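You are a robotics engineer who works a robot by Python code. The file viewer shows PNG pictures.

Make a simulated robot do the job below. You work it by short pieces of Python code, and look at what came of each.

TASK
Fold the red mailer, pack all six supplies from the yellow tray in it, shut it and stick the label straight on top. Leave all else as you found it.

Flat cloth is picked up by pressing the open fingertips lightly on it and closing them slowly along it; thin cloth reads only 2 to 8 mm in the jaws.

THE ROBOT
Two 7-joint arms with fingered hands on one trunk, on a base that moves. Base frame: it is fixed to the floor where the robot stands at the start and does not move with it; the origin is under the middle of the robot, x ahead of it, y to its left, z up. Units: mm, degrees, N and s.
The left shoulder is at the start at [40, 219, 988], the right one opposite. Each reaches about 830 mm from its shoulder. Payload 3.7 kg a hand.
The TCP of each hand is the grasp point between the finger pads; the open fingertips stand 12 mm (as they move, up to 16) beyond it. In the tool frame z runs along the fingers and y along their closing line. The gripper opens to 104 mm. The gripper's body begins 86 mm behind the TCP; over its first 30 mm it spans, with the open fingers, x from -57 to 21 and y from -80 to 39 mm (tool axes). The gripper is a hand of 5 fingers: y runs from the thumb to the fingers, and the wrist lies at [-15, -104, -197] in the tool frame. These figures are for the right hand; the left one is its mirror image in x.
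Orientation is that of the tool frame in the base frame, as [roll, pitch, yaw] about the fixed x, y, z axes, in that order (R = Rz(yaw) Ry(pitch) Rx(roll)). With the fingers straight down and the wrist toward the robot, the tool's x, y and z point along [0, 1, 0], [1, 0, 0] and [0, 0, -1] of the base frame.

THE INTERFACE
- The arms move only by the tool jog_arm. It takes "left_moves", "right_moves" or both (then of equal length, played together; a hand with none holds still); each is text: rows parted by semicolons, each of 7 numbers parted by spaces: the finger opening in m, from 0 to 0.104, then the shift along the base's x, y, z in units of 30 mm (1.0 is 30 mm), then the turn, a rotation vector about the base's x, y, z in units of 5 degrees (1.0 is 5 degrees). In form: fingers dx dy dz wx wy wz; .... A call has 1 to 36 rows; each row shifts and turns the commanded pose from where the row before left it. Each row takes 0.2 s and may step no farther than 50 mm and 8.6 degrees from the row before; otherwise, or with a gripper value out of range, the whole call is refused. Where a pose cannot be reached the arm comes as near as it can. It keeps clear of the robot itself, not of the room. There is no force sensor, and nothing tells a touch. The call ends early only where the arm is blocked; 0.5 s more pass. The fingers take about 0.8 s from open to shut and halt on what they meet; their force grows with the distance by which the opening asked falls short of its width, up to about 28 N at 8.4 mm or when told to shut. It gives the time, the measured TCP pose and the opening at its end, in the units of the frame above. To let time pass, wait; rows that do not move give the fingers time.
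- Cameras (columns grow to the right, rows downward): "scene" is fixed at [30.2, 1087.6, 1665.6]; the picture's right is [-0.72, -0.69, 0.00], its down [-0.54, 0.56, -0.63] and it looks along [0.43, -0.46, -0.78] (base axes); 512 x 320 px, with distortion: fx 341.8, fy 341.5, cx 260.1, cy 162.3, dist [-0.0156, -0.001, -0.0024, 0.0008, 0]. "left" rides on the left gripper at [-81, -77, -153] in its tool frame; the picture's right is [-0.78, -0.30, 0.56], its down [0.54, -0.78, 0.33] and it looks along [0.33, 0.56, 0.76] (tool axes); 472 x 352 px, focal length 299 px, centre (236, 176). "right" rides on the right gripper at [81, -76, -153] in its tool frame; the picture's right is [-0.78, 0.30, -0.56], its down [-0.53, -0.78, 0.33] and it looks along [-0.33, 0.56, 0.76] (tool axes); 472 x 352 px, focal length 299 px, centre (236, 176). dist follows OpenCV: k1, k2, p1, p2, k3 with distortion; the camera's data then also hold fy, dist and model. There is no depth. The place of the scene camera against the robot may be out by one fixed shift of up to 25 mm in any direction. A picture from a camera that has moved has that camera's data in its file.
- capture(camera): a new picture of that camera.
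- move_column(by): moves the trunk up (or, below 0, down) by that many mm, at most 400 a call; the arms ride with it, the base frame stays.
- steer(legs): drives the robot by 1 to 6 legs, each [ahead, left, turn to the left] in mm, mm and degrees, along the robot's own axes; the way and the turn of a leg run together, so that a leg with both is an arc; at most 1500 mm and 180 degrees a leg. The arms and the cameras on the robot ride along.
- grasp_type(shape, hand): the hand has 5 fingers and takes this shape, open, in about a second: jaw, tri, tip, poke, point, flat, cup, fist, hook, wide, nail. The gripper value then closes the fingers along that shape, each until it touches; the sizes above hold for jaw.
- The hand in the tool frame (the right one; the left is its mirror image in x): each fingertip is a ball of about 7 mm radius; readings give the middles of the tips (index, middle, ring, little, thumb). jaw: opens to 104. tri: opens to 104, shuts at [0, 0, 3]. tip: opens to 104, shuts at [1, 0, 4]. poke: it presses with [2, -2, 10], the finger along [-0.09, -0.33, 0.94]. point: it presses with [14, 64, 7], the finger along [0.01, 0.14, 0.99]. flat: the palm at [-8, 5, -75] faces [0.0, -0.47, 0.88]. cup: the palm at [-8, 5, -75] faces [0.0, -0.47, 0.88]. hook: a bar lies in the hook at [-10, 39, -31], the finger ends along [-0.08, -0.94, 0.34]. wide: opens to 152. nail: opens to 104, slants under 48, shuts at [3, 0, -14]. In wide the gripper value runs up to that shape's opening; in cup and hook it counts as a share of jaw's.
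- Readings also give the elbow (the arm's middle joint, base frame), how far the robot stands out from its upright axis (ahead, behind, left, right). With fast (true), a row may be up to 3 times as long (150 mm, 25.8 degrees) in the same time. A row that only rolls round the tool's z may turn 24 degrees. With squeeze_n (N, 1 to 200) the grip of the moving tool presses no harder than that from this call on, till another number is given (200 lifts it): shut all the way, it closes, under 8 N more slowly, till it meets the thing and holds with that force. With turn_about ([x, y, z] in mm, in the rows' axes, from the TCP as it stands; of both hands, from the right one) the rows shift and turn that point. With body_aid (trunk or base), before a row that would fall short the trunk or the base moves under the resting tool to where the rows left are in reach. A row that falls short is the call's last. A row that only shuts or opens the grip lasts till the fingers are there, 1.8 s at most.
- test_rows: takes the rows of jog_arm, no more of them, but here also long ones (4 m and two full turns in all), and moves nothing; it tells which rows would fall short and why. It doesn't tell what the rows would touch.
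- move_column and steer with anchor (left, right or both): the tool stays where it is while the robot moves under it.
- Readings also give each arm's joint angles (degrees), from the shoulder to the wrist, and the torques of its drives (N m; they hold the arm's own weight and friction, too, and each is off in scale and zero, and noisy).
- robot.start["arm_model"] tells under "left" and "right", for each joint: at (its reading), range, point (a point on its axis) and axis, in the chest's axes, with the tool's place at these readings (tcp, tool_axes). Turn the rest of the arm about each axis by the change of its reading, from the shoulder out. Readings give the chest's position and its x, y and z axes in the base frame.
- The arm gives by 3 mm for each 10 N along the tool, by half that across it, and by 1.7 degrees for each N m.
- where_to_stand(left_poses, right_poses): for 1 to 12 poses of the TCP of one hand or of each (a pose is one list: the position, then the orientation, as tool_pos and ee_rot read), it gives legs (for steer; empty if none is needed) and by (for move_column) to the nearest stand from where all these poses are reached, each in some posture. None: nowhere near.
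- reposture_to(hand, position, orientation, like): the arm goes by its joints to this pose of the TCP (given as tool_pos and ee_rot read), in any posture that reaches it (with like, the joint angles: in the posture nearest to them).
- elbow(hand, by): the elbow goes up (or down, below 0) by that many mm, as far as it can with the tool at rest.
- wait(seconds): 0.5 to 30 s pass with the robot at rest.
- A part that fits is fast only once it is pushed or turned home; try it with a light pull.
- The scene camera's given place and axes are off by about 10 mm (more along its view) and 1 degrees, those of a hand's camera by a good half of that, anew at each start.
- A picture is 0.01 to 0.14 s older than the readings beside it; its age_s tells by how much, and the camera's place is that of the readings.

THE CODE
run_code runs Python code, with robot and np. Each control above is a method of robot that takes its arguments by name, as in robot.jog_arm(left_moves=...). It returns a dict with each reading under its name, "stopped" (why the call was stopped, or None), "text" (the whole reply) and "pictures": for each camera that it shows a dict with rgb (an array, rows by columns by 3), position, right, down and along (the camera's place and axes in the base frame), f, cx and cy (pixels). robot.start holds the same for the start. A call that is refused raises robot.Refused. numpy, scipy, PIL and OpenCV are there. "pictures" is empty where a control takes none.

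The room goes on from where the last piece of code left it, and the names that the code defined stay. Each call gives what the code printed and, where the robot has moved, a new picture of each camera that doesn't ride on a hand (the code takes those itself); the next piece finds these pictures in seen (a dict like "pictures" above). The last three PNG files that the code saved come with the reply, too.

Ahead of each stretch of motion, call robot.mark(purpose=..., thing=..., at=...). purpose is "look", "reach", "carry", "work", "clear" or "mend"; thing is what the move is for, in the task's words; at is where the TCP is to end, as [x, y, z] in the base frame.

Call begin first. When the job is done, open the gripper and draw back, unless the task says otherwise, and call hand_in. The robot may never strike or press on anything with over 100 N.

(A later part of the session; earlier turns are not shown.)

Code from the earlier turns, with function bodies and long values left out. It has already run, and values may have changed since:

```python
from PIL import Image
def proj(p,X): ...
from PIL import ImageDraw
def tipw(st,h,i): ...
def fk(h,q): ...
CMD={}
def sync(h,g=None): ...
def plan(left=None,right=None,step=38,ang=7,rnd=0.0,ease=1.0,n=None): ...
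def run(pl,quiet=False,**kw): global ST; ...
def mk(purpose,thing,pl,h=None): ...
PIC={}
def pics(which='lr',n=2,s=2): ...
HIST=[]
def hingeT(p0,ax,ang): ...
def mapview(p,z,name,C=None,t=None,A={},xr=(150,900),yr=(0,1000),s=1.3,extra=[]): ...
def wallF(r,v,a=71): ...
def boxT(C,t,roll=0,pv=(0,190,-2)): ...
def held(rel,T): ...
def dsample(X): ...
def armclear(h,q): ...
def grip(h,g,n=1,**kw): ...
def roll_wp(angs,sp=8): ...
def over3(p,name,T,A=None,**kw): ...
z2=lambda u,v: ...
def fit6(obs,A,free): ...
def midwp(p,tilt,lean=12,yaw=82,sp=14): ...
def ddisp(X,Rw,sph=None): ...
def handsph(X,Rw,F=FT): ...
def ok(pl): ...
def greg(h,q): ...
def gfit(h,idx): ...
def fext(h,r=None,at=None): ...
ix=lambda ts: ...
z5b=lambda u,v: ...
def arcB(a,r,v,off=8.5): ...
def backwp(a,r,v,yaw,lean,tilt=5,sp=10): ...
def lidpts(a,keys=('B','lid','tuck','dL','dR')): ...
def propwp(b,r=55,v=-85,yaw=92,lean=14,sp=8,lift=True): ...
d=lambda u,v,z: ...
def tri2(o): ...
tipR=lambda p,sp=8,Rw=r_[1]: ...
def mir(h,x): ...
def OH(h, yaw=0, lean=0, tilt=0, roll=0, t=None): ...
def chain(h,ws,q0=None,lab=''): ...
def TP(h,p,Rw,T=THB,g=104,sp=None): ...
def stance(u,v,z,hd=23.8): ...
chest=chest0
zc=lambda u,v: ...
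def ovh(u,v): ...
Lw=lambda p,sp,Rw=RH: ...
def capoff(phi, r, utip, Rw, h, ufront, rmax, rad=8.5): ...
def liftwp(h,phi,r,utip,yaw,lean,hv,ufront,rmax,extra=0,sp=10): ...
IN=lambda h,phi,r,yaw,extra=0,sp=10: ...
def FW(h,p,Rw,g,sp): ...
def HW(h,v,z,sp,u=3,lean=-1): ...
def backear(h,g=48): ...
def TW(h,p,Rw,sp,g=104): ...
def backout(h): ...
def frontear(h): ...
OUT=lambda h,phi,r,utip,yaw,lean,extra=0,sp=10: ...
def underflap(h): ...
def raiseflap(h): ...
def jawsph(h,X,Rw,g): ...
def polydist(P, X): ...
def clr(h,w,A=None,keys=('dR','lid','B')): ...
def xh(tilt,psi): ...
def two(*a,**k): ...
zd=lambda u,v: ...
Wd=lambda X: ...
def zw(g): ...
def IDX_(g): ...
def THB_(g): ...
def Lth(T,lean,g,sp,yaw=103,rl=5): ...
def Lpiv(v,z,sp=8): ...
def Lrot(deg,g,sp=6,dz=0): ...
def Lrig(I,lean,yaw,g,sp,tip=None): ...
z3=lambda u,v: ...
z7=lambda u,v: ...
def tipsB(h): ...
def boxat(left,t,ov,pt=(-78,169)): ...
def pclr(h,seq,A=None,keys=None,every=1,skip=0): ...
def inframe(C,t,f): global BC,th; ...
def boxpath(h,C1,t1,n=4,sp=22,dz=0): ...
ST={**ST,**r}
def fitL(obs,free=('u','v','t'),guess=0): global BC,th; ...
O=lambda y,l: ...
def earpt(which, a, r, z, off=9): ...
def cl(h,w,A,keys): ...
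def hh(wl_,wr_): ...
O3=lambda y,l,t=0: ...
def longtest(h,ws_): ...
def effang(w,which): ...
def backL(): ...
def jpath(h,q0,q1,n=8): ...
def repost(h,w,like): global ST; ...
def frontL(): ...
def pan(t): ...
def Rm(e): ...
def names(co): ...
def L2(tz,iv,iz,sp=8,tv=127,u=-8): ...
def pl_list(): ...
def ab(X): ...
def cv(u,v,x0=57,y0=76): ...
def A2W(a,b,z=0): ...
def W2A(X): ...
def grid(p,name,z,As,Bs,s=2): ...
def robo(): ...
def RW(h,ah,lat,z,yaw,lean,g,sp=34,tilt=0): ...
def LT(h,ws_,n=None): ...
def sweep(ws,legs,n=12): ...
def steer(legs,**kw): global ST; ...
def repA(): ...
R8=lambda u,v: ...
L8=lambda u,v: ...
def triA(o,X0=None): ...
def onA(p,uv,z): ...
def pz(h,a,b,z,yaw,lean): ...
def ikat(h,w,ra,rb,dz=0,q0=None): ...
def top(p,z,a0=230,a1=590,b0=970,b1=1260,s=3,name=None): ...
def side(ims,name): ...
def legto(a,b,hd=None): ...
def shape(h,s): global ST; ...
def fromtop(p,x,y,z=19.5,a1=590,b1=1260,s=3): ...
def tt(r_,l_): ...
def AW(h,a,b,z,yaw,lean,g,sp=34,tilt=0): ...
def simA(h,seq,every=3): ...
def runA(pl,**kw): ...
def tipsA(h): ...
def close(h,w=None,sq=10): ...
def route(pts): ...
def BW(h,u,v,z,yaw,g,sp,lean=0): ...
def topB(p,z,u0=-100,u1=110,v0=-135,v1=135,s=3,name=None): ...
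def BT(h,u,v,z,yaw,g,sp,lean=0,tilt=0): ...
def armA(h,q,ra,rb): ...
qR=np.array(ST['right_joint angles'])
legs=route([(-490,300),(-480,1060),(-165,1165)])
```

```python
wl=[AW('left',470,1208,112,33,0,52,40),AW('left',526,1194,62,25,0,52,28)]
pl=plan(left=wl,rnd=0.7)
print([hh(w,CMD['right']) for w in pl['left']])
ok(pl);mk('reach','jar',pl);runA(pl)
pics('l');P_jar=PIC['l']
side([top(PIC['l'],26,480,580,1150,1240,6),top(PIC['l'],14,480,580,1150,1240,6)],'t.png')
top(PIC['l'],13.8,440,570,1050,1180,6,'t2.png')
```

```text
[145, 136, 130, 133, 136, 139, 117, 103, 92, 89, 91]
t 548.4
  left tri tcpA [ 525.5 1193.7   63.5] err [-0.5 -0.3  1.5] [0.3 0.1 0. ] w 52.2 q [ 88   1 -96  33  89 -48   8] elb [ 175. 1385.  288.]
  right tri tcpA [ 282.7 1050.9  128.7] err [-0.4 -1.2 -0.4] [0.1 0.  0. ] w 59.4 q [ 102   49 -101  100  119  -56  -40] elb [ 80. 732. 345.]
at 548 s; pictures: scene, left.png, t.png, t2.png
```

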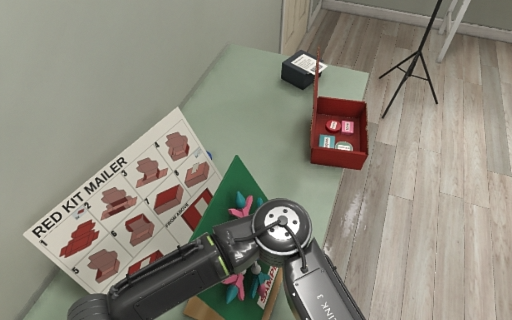

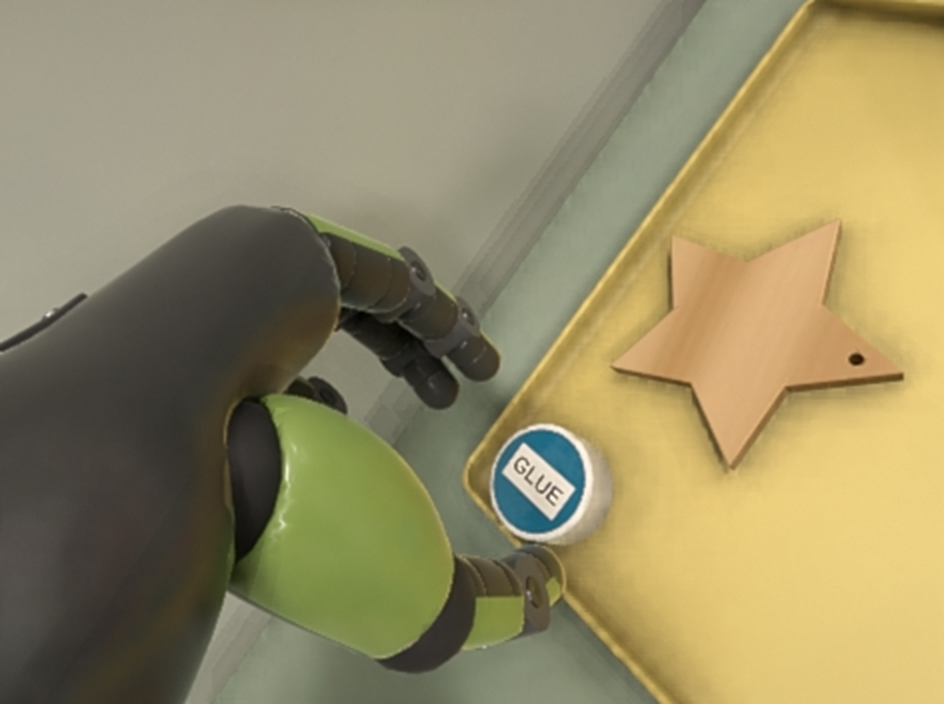

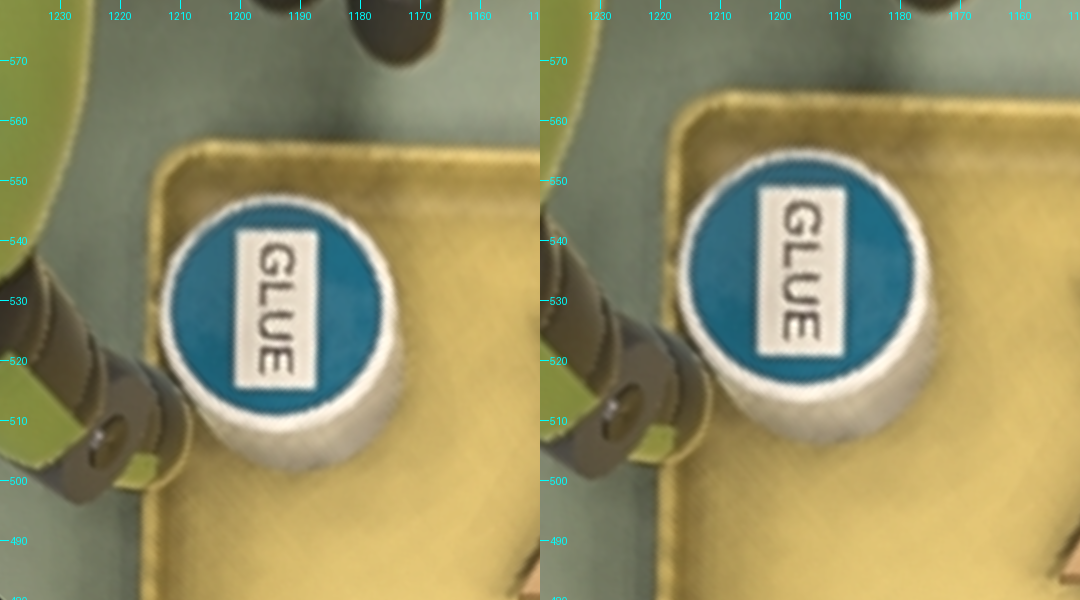

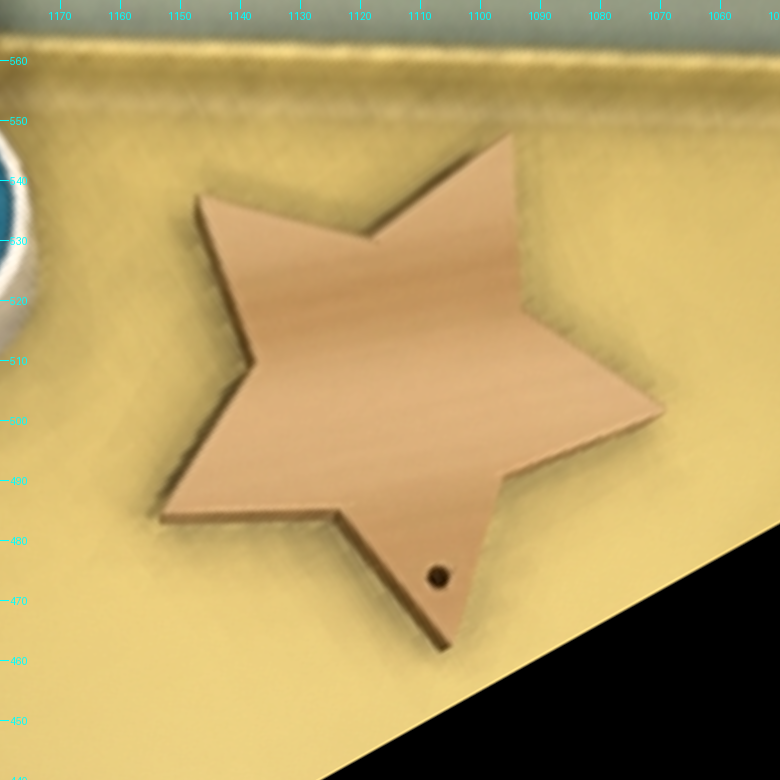

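```python
X=A2W(528,1194,24);c=[]
for i,(k,p) in enumerate(HIST):
    if k in 'lr':
        uv=proj(p,X);D=(X-p['position'])@p['along']
        if D>0 and 0<uv[0]<472 and -20<uv[1]<352 and np.linalg.norm(X-p['position'])<600: c.append(i)
print(c)
ims=[top(HIST[i][1],25,490,580,1150,1240,3) for i in c]
W=5;sheet=Image.new('RGB',(270*W,270*((len(ims)+W-1)//W)))
for j,im in enumerate(ims):
    ImageDraw.Draw(im).text((120,250),str(c[j]),fill=(255,0,0));sheet.paste(im,((j%W)*270,(j//W)*270))
sheet.save('t.png')
for i in c: print(i,HIST[i][0],W2A(HIST[i][1]['position']).round())
```

```text
[233, 234, 235, 236, 238, 240, 242, 251, 252, 253, 254, 256, 258, 259, 260, 261, 272, 273, 274]
233 l [  42. 1299.  244.]
234 r [ 28. 966. 244.]
235 l [ 188. 1325.  274.]
236 r [ 311. 1117.  216.]
238 r [ 313. 1119.  203.]
240 r [120. 940. 283.]
242 l [ 127. 1341.  276.]
251 l [ 158. 1308.  277.]
252 r [139. 911. 284.]
253 l [ 158. 1308.  277.]
254 r [139. 911. 284.]
256 r [ 217. 1079.  213.]
258 l [ 284. 1140.  207.]
259 r [139. 907. 283.]
260 l [ 286. 1140.  165.]
261 l [ 156. 1310.  276.]
272 l [ 198. 1384.  278.]
273 r [191. 982. 283.]
274 l [ 432. 1157.  209.]
at 548 s; pictures: t.png
```

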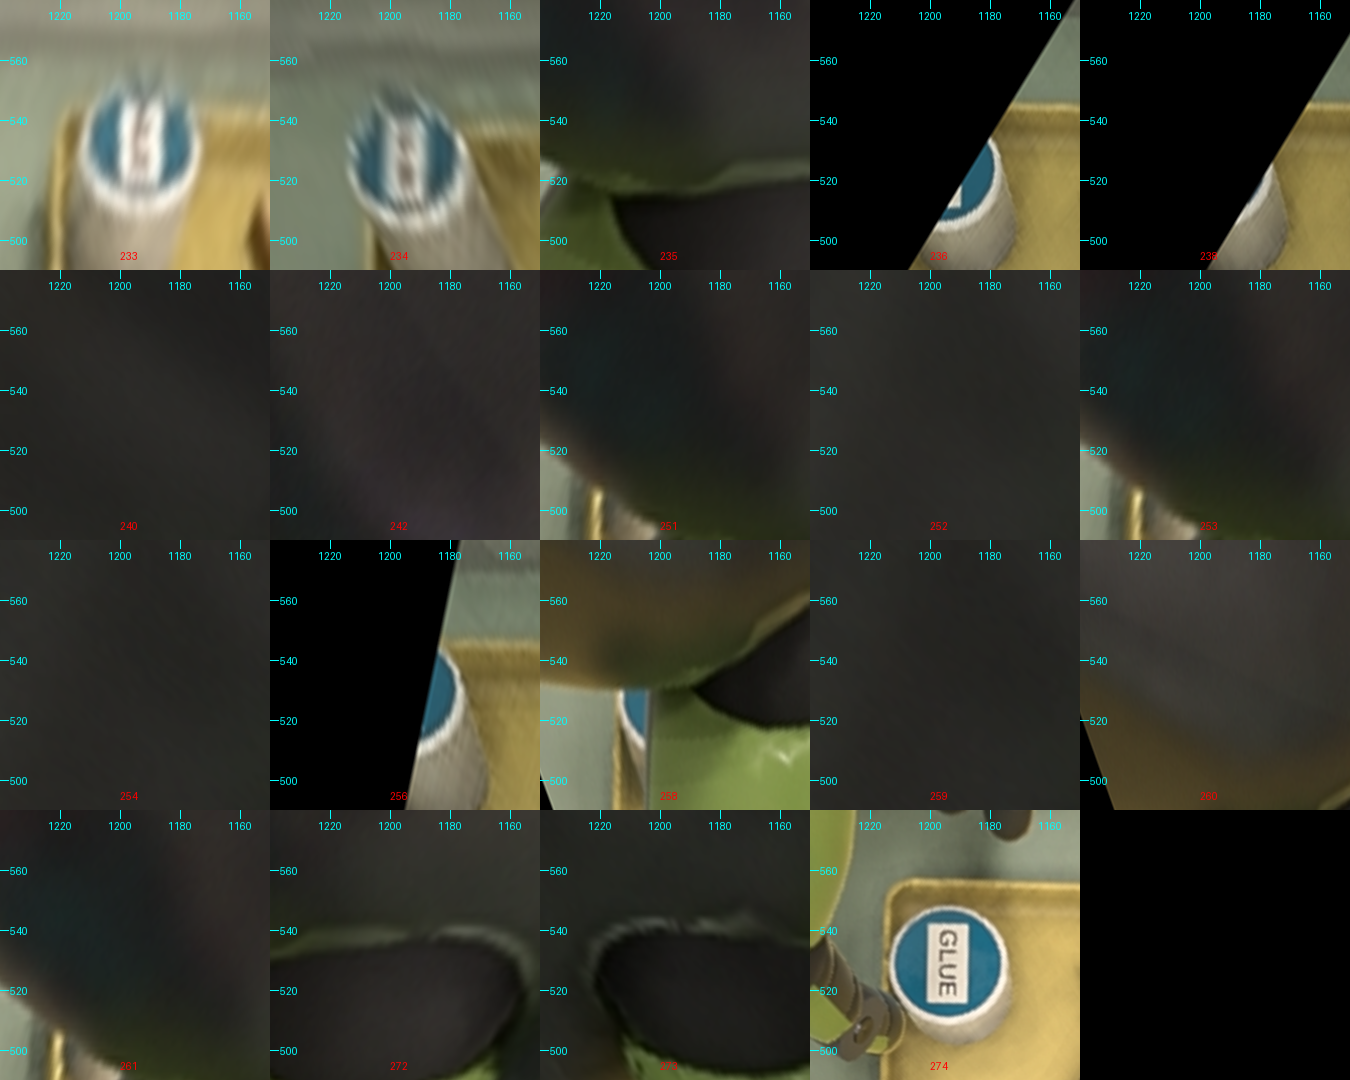

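```python
pl=plan(left=[AW('left',527.8,1193.8,40,25,0,47,16),AW('left',527.8,1193.8,23.5,25,0,47,10)],rnd=0.3)
ok(pl);mk('reach','glue',pl);runA(pl)
print(tipsA('left'),fext('left').round(1))
pics('l')
```

```text
t 549.9
  left tri tcpA [ 529.5 1193.4   25. ] err [ 1.7 -0.4  1.5] [ 0.3 -0.   0. ] w 45.9 q [ 83  -2 -95  27  89 -45   4] elb [ 167. 1372.  263.]
  right tri tcpA [ 282.3 1050.7  128.9] err [-0.8 -1.4 -0.2] [0.1 0.  0. ] w 59.4 q [ 102   49 -101  100  119  -56  -40] elb [ 80. 732. 345.]
[[ 553.7 1173.3   21.4]
 [ 560.9 1189.    20.8]
 [ 501.2 1206.5   22.4]] [-0.4  0.1  2.3]
at 550 s; pictures: scene, left.png
```

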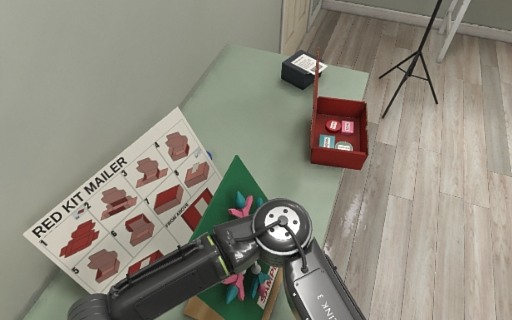

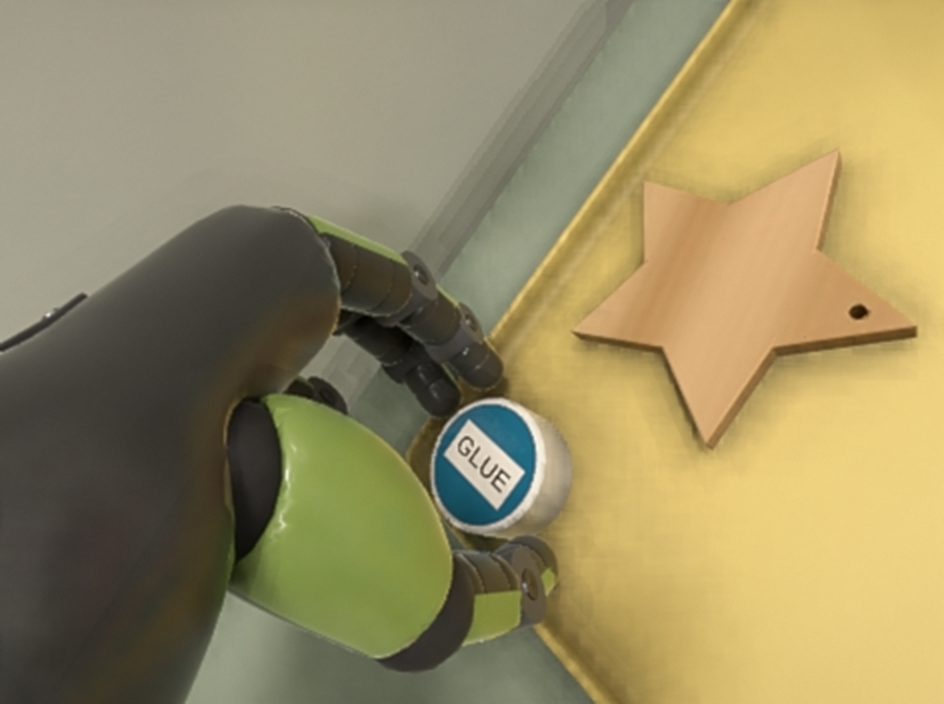

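```python
w=AW('left',526.3,1194,21.3,25,0,39,10)
run({'left':[(CMD['left'][0]*.5+w[0]*.5+[0,0,1],w[1],41),(w[0],w[1],37),(w[0],w[1],37)]},quiet=True,squeeze_n=8)
print(tipsA('left'),fext('left').round(1))
close('left',sq=8);repA()
pics('l')
```

```text
[[ 546.3 1176.7   19.9]
 [ 555.1 1192.2   19.4]
 [ 506.  1204.7   20.7]] [ 1.2 -0.8  2.1]
w 33.0 [[546.0, 1176.7, 19.3], [554.7, 1192.2, 18.9], [505.6, 1204.7, 20.2]] [ 0.9 -0.7  2.2]
  left tri tcpA [ 527.3 1194.7   23.3] err [1.  0.7 2. ] [0.2 0.1 0. ] w 33.0 q [ 83  -1 -95  28  88 -45   5] elb [ 169. 1376.  264.]
  right tri tcpA [ 282.6 1050.8  128.7] err [-0.6 -1.3 -0.4] [0.1 0.  0. ] w 59.4 q [ 102   49 -101  100  119  -56  -40] elb [ 80. 732. 345.]
at 552 s; pictures: scene, left.png
```

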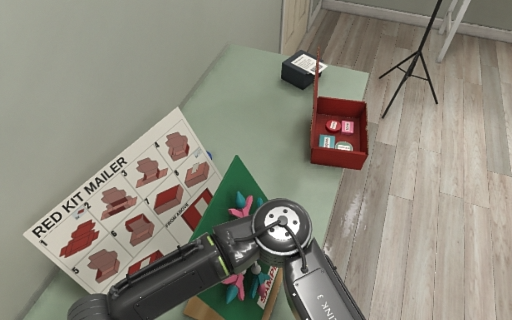

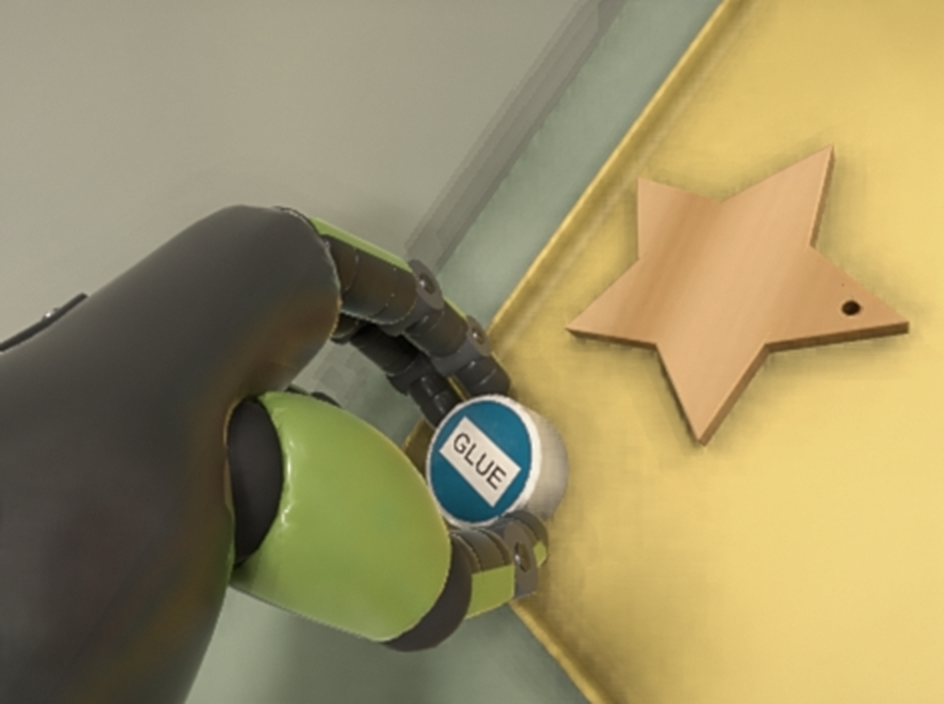

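```python
P_jar2=PIC['l']
wl=[AW('left',524,1193,50,25,0,0,14),AW('left',470,1208,112,33,0,0,30),RW('left',480,125,130,84,0,0,36)]
pl=plan(left=wl,rnd=0.6)
print([hh((w[0],w[1],35),CMD['right']) for w in pl['left']])
ok(pl);mk('carry','glue',pl);runA(pl)
robot.mark(purpose='reach',thing='wooden star',at=[float(x) for x in A2W(511,1107,45).round()])
shape('right','nail')
pics('lr')
```

```text
[84, 84, 84, 86, 95, 108, 124, 138, 136, 135, 133, 136, 144, 148]
t 555.9
  left tri tcpA [ 295.6 1315.2  132.2] err [-0.9  2.3  2.2] [-0.3 -0.1  0.3] w 32.6 q [ 91  48 -86  96 114 -65 -40] elb [  83. 1621.  308.]
  right tri tcpA [ 283.5 1052.3  129.4] err [0.3 0.2 0.3] [0. 0. 0.] w 59.4 q [ 102   49 -101  100  120  -56  -40] elb [ 80. 733. 344.]
right nail [[0.2, 58.5, 2.0], [-8.5, -4.0, -44.9], [-25.2, -7.2, -56.3], [-36.9, -9.3, -62.5], [0.5, -59.3, 1.7]] 93.1
at 557 s; pictures: scene, left.png, right.png
```

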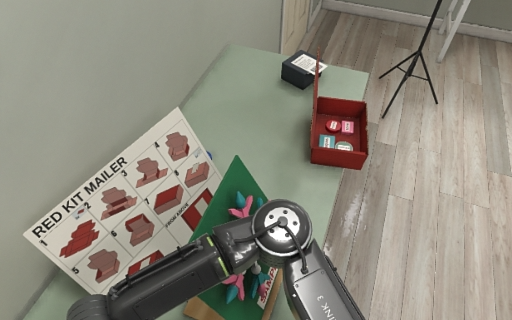

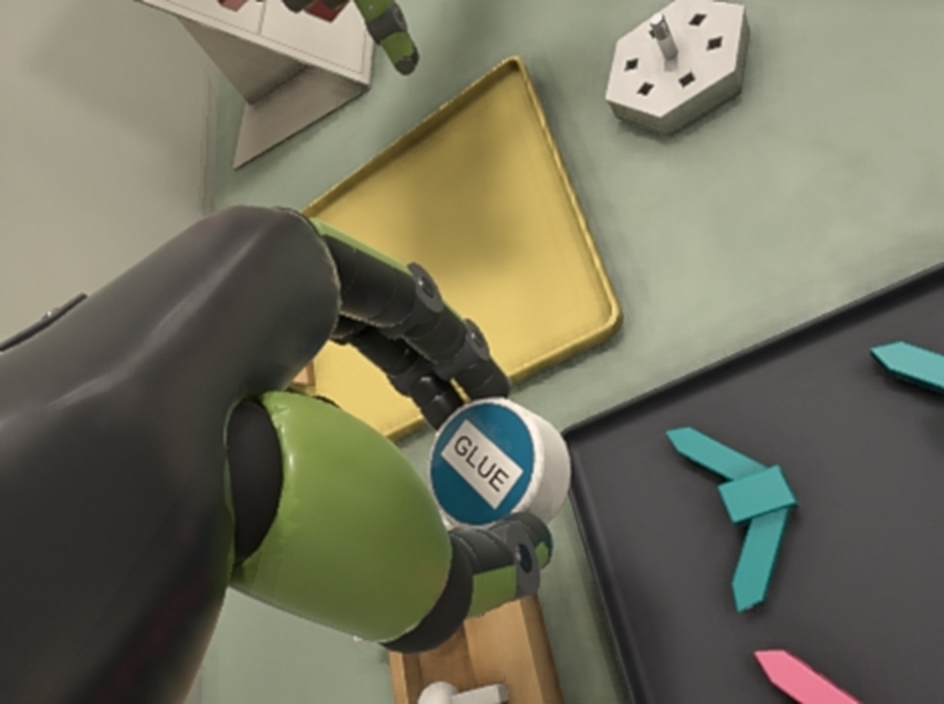

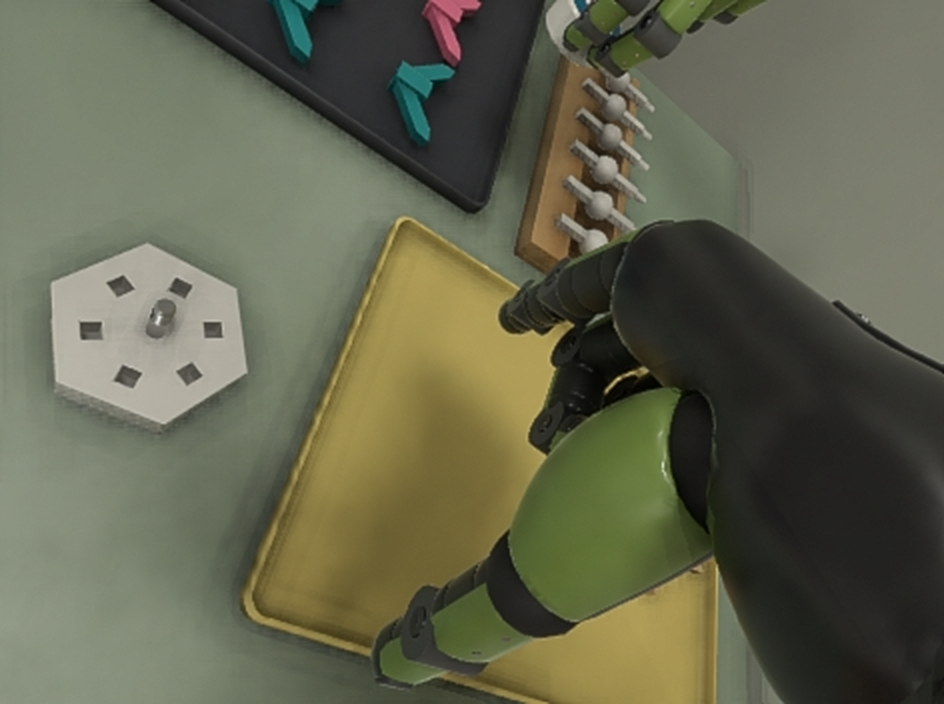

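```python
wr=[AW('right',450,1085,100,38,0,64,40),AW('right',511,1107,48,29,0,50,26)]
pl=plan(right=wr,rnd=0.7)
print([hh((CMD['left'][0],CMD['left'][1],35),w) for w in pl['right']]);simA('right',pl['right'],4)
ok(pl);mk('reach','wooden star',pl);runA(pl)
print(ST['right_fingertips'],tipsA('right'))
pics('r');P_star=PIC['r']
top(PIC['r'],13.3,440,570,1050,1180,6,'t2.png')
```

```text
[137, 139, 143, 153, 167, 178, 167, 154, 143, 133, 129]
   r 0 [ 91  48 -87  98 110 -62 -33] e0 elb [ 92. 735. 305.] smp 80
   r 4 [ 80  36 -73  83  85 -63  -7] e0 elb [129. 788. 260.] smp 64
   r 8 [ 78  20 -71  60  69 -60   5] e0 elb [161. 865. 241.] smp 88
   r 10 [ 76  13 -69  48  66 -57   4] e0 elb [169. 904. 234.] smp 116
t 560.3
  left tri tcpA [ 295.2 1315.3  132.5] err [-1.3  2.3  2.5] [-0.3 -0.1  0.3] w 32.5 q [ 91  48 -86  96 114 -64 -40] elb [  83. 1622.  308.]
  right nail tcpA [ 512.4 1106.1   48.8] err [ 1.4 -0.9  0.8] [-0.  -0.2  0.2] w 49.8 q [  92   14 -112   48  103  -39    6] elb [175. 904. 312.]
[[1.8, 32.2, -11.4], [-8.8, -3.2, -46.9], [-25.2, -7.2, -56.3], [-34.9, -7.5, -62.0], [-0.1, -32.6, -14.4]] [[ 539.5 1123.4   60.2]
 [ 513.7 1096.9   95.7]
 [ 483.9 1090.1   63.1]]
at 560 s; pictures: scene, right.png, t2.png
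```

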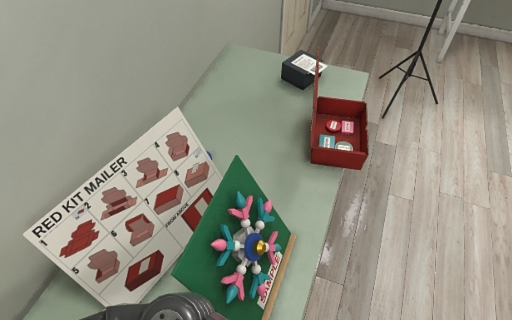

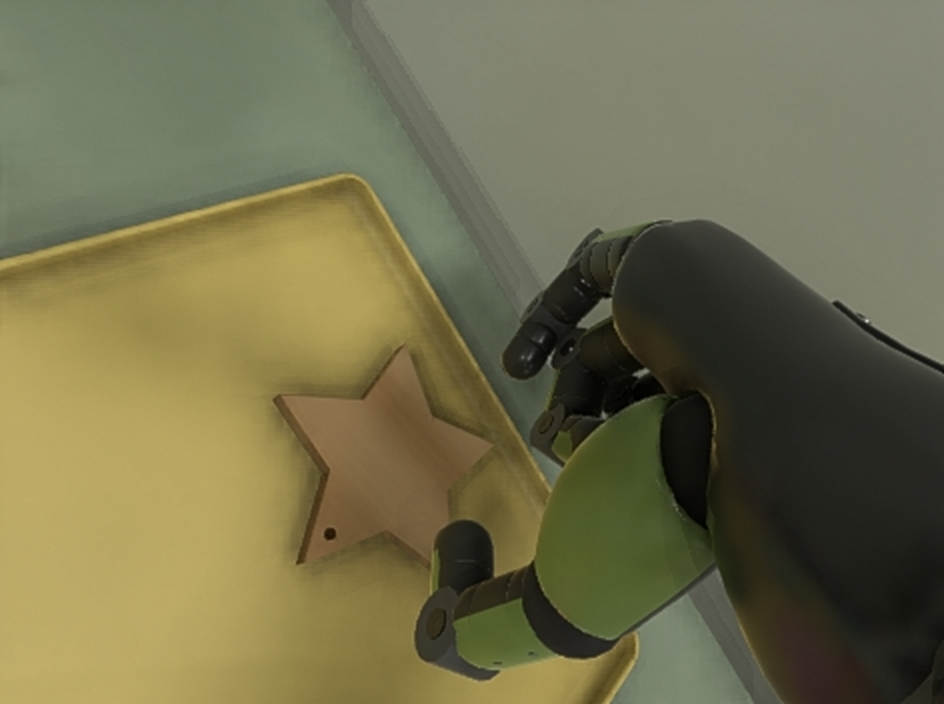

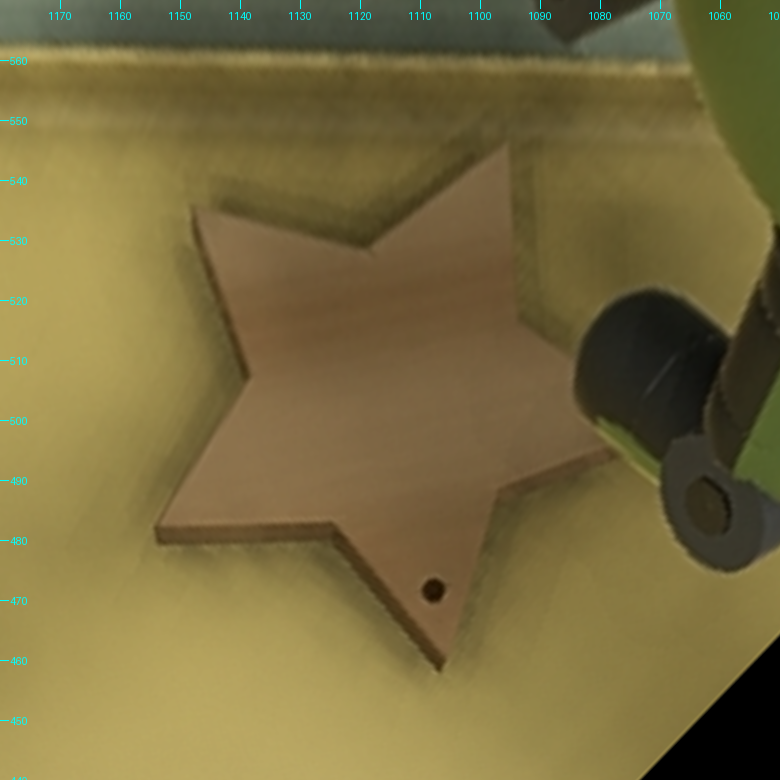

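```python
pl=plan(right=[AW('right',510.2,1105.3,25,28.6,2.5,54,16),AW('right',510.2,1105.3,7.5,28.6,2.5,54,10)],rnd=0.3)
ok(pl);mk('reach','wooden star',pl);runA(pl)
print(ST['right_fingertips'],tipsA('right'),fext('right').round(1))
pics('r')
top(PIC['r'],13.3,440,570,1050,1180,6,'t2.png')
```

```text
t 561.6
  left tri tcpA [ 295.3 1315.3  132.3] err [-1.1  2.4  2.3] [-0.3 -0.1  0.3] w 32.5 q [ 91  48 -86  96 114 -64 -40] elb [  83. 1622.  308.]
  right nail tcpA [ 510.3 1104.2    7.5] err [ 0.1 -1.1 -0. ] [-0.2 -0.1  0.1] w 53.7 q [  89   15 -114   50   98  -32   10] elb [172. 896. 291.]
[[1.0, 33.6, -8.9], [-8.8, -3.2, -46.9], [-25.2, -7.2, -56.3], [-34.9, -7.5, -62.0], [0.4, -35.1, -11.2]] [[ 539.  1121.1   17.8]
 [ 510.  1094.2   54.3]
 [ 479.  1087.5   17.2]] [ 0.2  1.4 -1.1]
at 562 s; pictures: scene, right.png, t2.png
```

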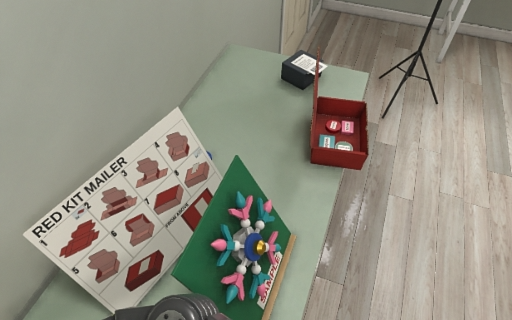

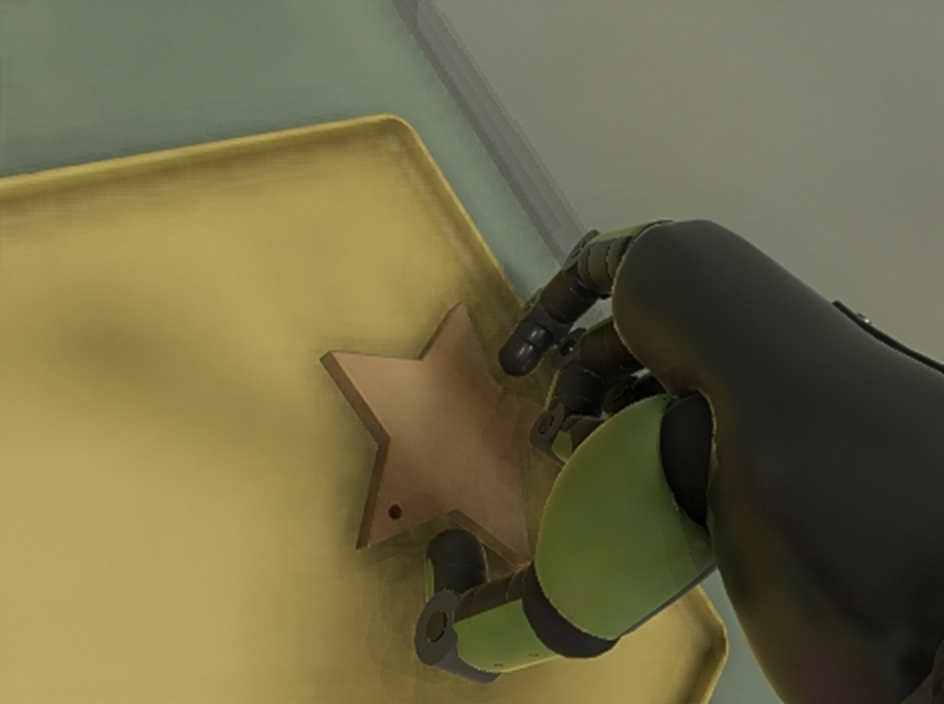

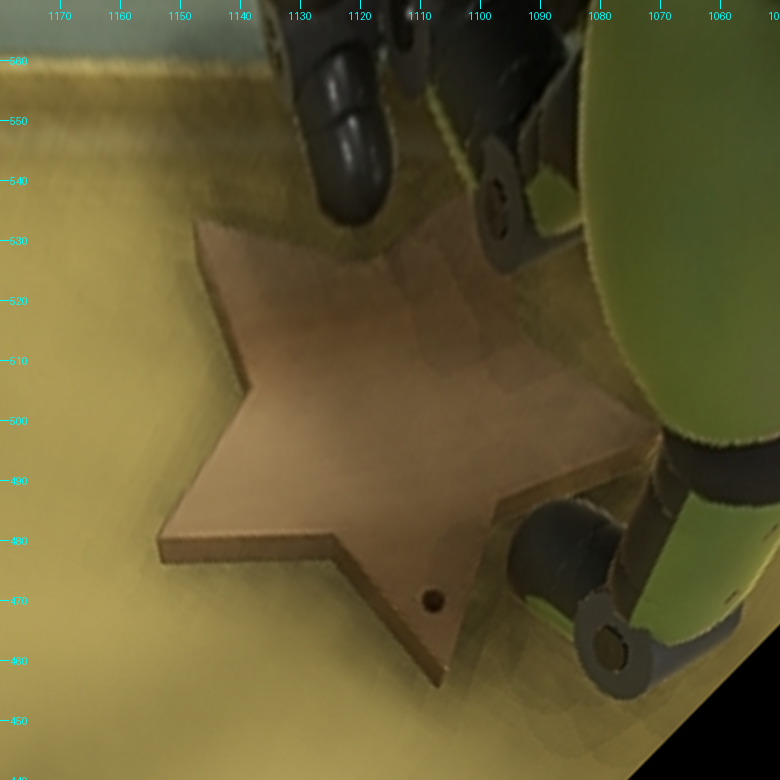

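```python
pl=plan(right=[AW('right',510.6,1106.5,-0.5,28.6,2.5,50,4)])
mk('reach','wooden star',pl);runA(pl,squeeze_n=5)
print(ST['right_fingertips'],tipsA('right'),fext('right').round(1))
pics('r')
```

```text
t 562.9
  left tri tcpA [ 295.1 1315.3  132.5] err [-1.4  2.4  2.5] [-0.3 -0.1  0.3] w 32.3 q [ 90  48 -86  96 114 -64 -40] elb [  83. 1622.  308.]
  right nail tcpA [ 510.3 1105.5    1.2] err [-0.3 -1.   1.7] [-0.2 -0.1  0.1] w 50.9 q [  88   14 -113   49   98  -32    9] elb [176. 906. 285.]
[[0.1, 28.0, -12.2], [-8.0, -4.5, -51.3], [-24.8, -7.4, -59.0], [-36.5, -8.2, -65.8], [0.6, -30.7, -11.9]] [[ 534.3 1118.8   14.6]
 [ 508.3 1095.4   52.3]
 [ 482.7 1091.    11.8]] [-2.   0.7  3.6]
at 563 s; pictures: scene, right.png
```

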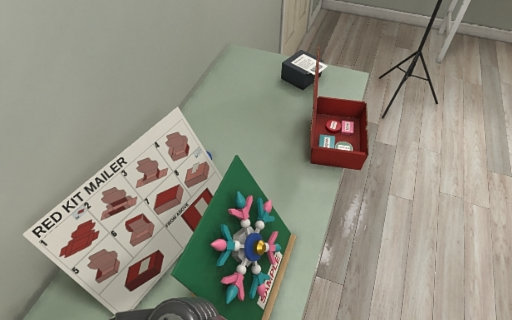

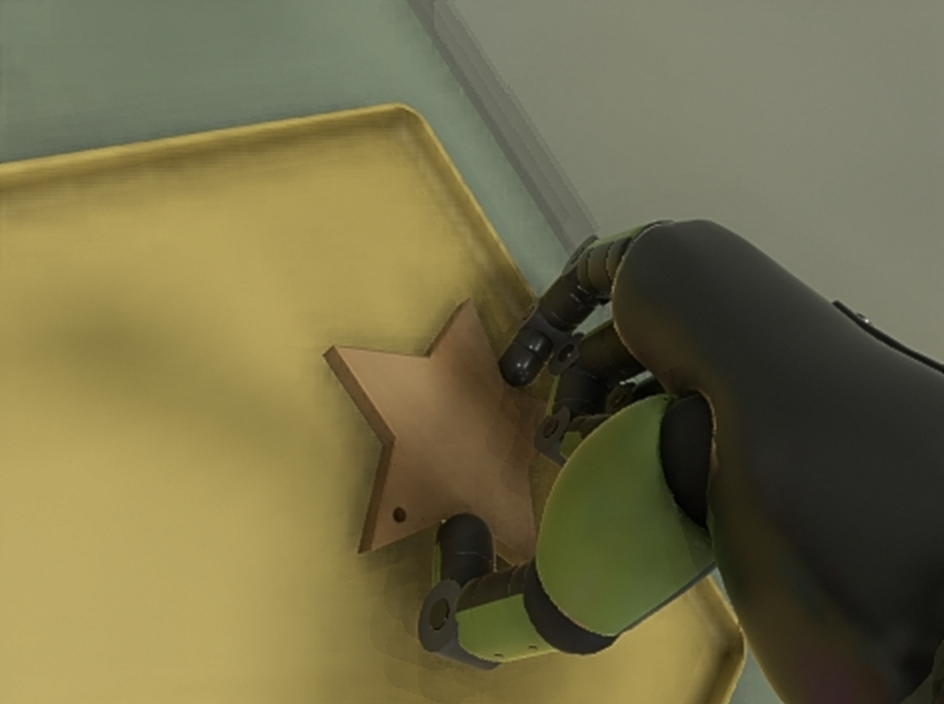

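```python
w=AW('right',510.8,1106.7,-1.8,28.6,0,50,4)
run({'right':[(w[0],w[1],50)]},quiet=True,squeeze_n=5)
print(ST['right_fingertips'],tipsA('right'),fext('right').round(1))
close('right',sq=5);print(ST['right_fingertips']);repA()
pics('r')
```

```text
[[0.7, 29.5, -13.9], [-8.8, -4.3, -53.0], [-25.3, -7.2, -61.6], [-36.3, -7.0, -66.7], [1.2, -29.9, -14.5]] [[ 536.1 1121.5   10.8]
 [ 511.  1097.    49.9]
 [ 483.8 1093.5   11.4]] [-0.5  1.1  0.2]
w 43.1 [[535.1, 1122.3, 11.7], [511.4, 1096.7, 51.6], [484.5, 1093.7, 11.4]] [ 0.8  1.6 -1.6]
[[2.0, 29.0, -14.5], [-9.1, -4.0, -54.5], [-25.2, -5.9, -61.3], [-37.4, -7.0, -68.5], [1.2, -29.1, -14.4]]
  left tri tcpA [ 295.2 1315.5  132.5] err [-1.2  2.5  2.5] [-0.3 -0.1  0.3] w 32.3 q [ 91  48 -86  96 114 -64 -40] elb [  83. 1622.  308.]
  right nail tcpA [ 510.6 1106.6   -2.9] err [-0.2 -0.1 -1.1] [ 0.1 -0.1  0. ] w 43.1 q [  87   12 -111   45  101  -35    5] elb [174. 914. 283.]
at 564 s; pictures: scene, right.png
```

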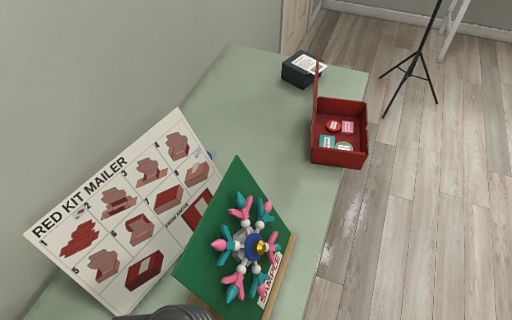

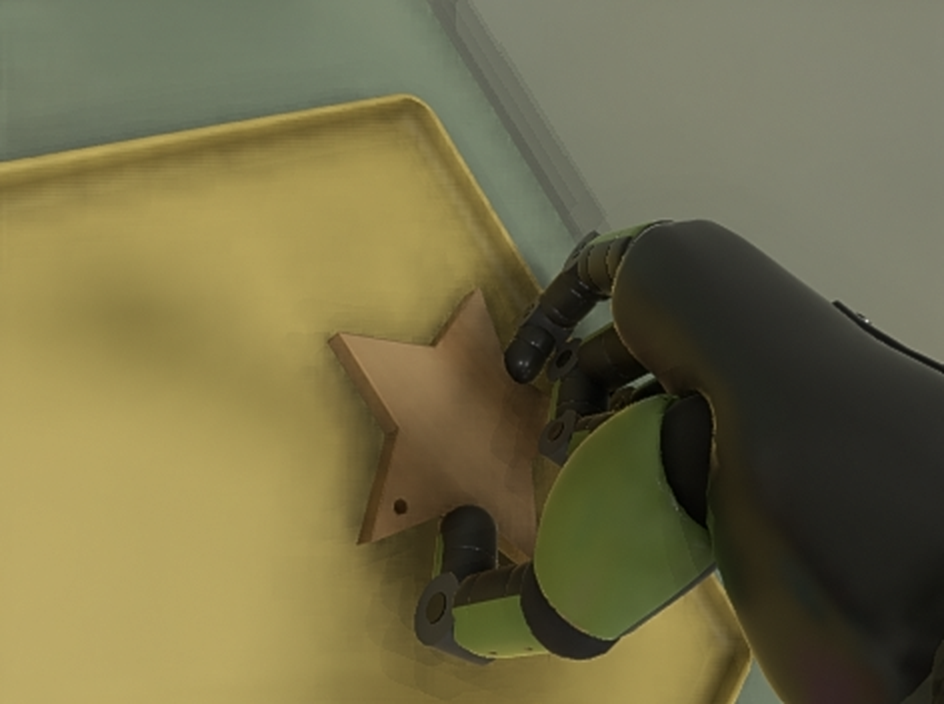

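```python
pics('r',n=6);P_g=PIC['r']
im=P_g['rgb'][130:300,150:310].astype(float);im=np.clip((im/255)**0.6*255,0,255).astype(np.uint8)
Image.fromarray(im).resize((160*6,170*6),Image.BICUBIC).save('t.png')
for i in (0,4): print(proj(P_g,tipw(ST,'right',i)), (proj(P_g,tipw(ST,'right',i))+.5-[150,130])*6, 299/((tipw(ST,'right',i)-P_g['position'])@P_g['along'])*6)
```

```text
[258.94650819 179.89894386] [656.67904912 302.39366316] 9.143631618250685
[233.01741784 263.61695813] [501.10450705 804.70174881] 10.910441851052857
at 564 s; pictures: right.png, t.png
```

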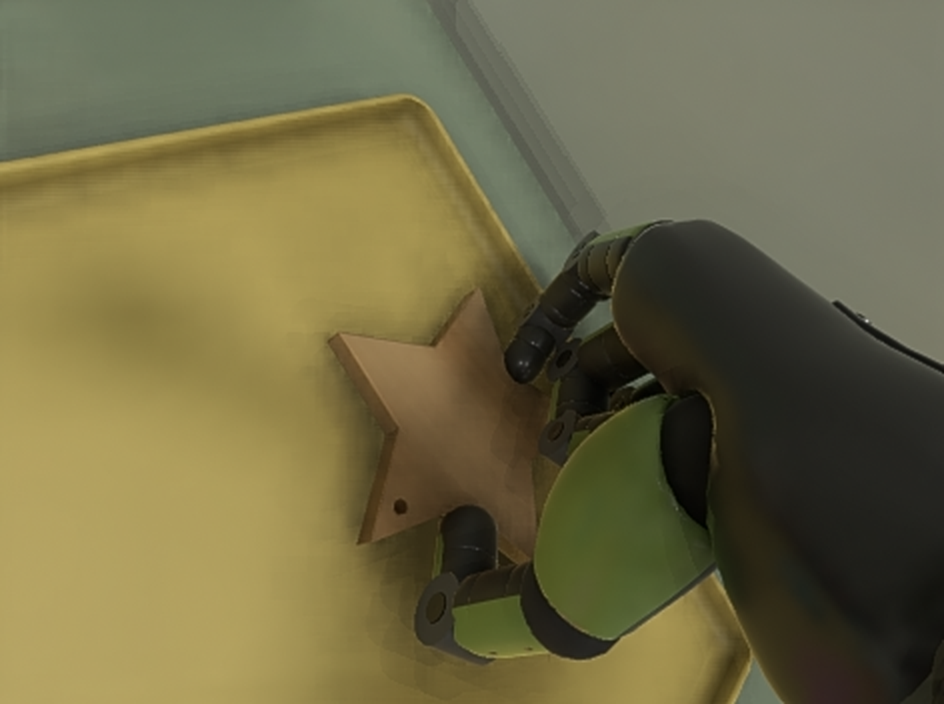

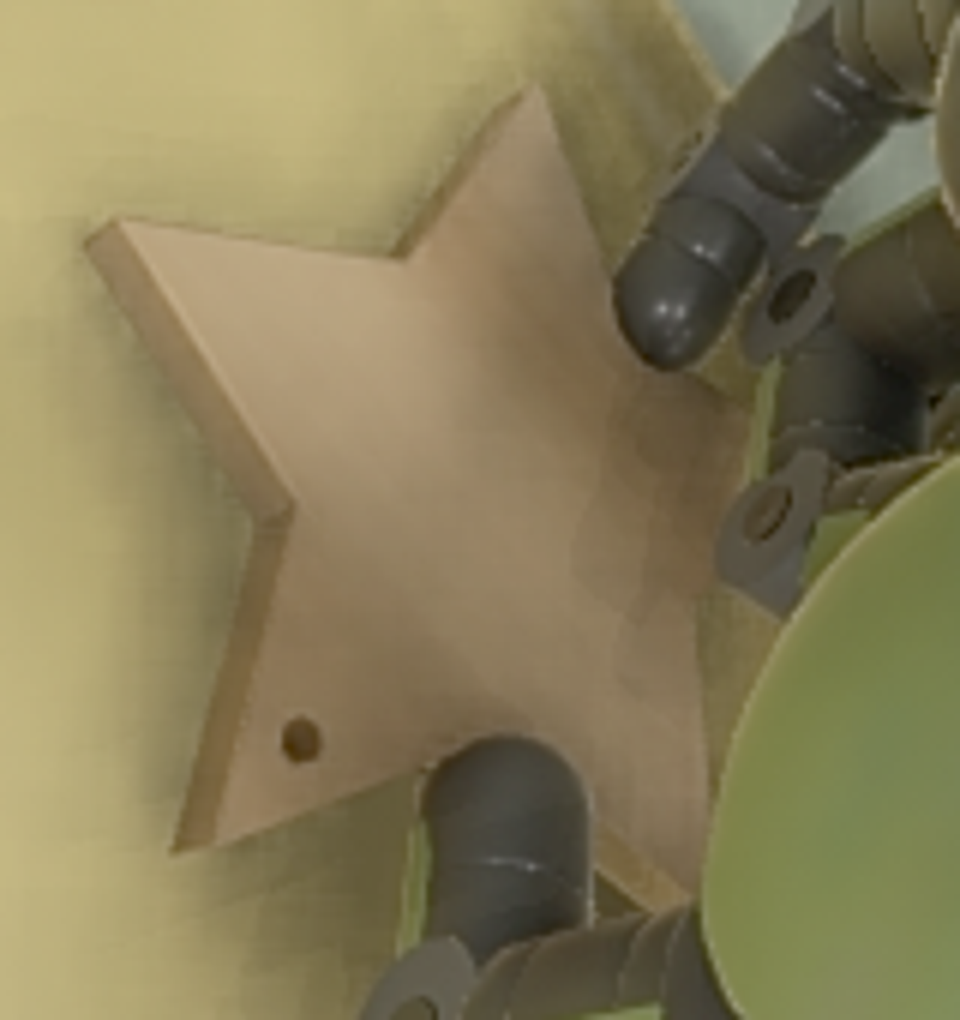

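```python
c=CMD['right']
seq=[(c[0]+[0,0,z],c[1],0) for z in (3,9,17,25,31)]
mk('carry','wooden star',{'right':seq});runA({'right':seq})
print(ST['right_fingertips'])
pics('r',n=4);P_g2=PIC['r']
def gam(p,box,s=4):
    im=p['rgb'][box[1]:box[3],box[0]:box[2]].astype(float);im=np.clip((im/255)**0.6*255,0,255).astype(np.uint8)
    return Image.fromarray(im).resize((im.shape[1]*s,im.shape[0]*s),Image.BICUBIC)
side([gam(P_g,(150,130,310,300)),gam(P_g2,(150,130,310,300))],'t.png')
```

```text
t 565.8
  left tri tcpA [ 295.2 1315.5  132.4] err [-1.2  2.5  2.4] [-0.3 -0.1  0.3] w 32.3 q [ 90  48 -86  96 114 -64 -40] elb [  81. 1622.  310.]
  right nail tcpA [ 509.3 1107.1   29.3] err [-1.5  0.4  0.1] [ 0. -0.  0.] w 42.7 q [  91   13 -113   48  102  -37    7] elb [172. 905. 304.]
[[2.0, 29.0, -14.5], [-9.3, -3.2, -56.3], [-25.0, -5.0, -64.3], [-37.2, -5.7, -68.6], [1.2, -29.1, -14.4]]
at 566 s; pictures: scene, right.png, t.png
```

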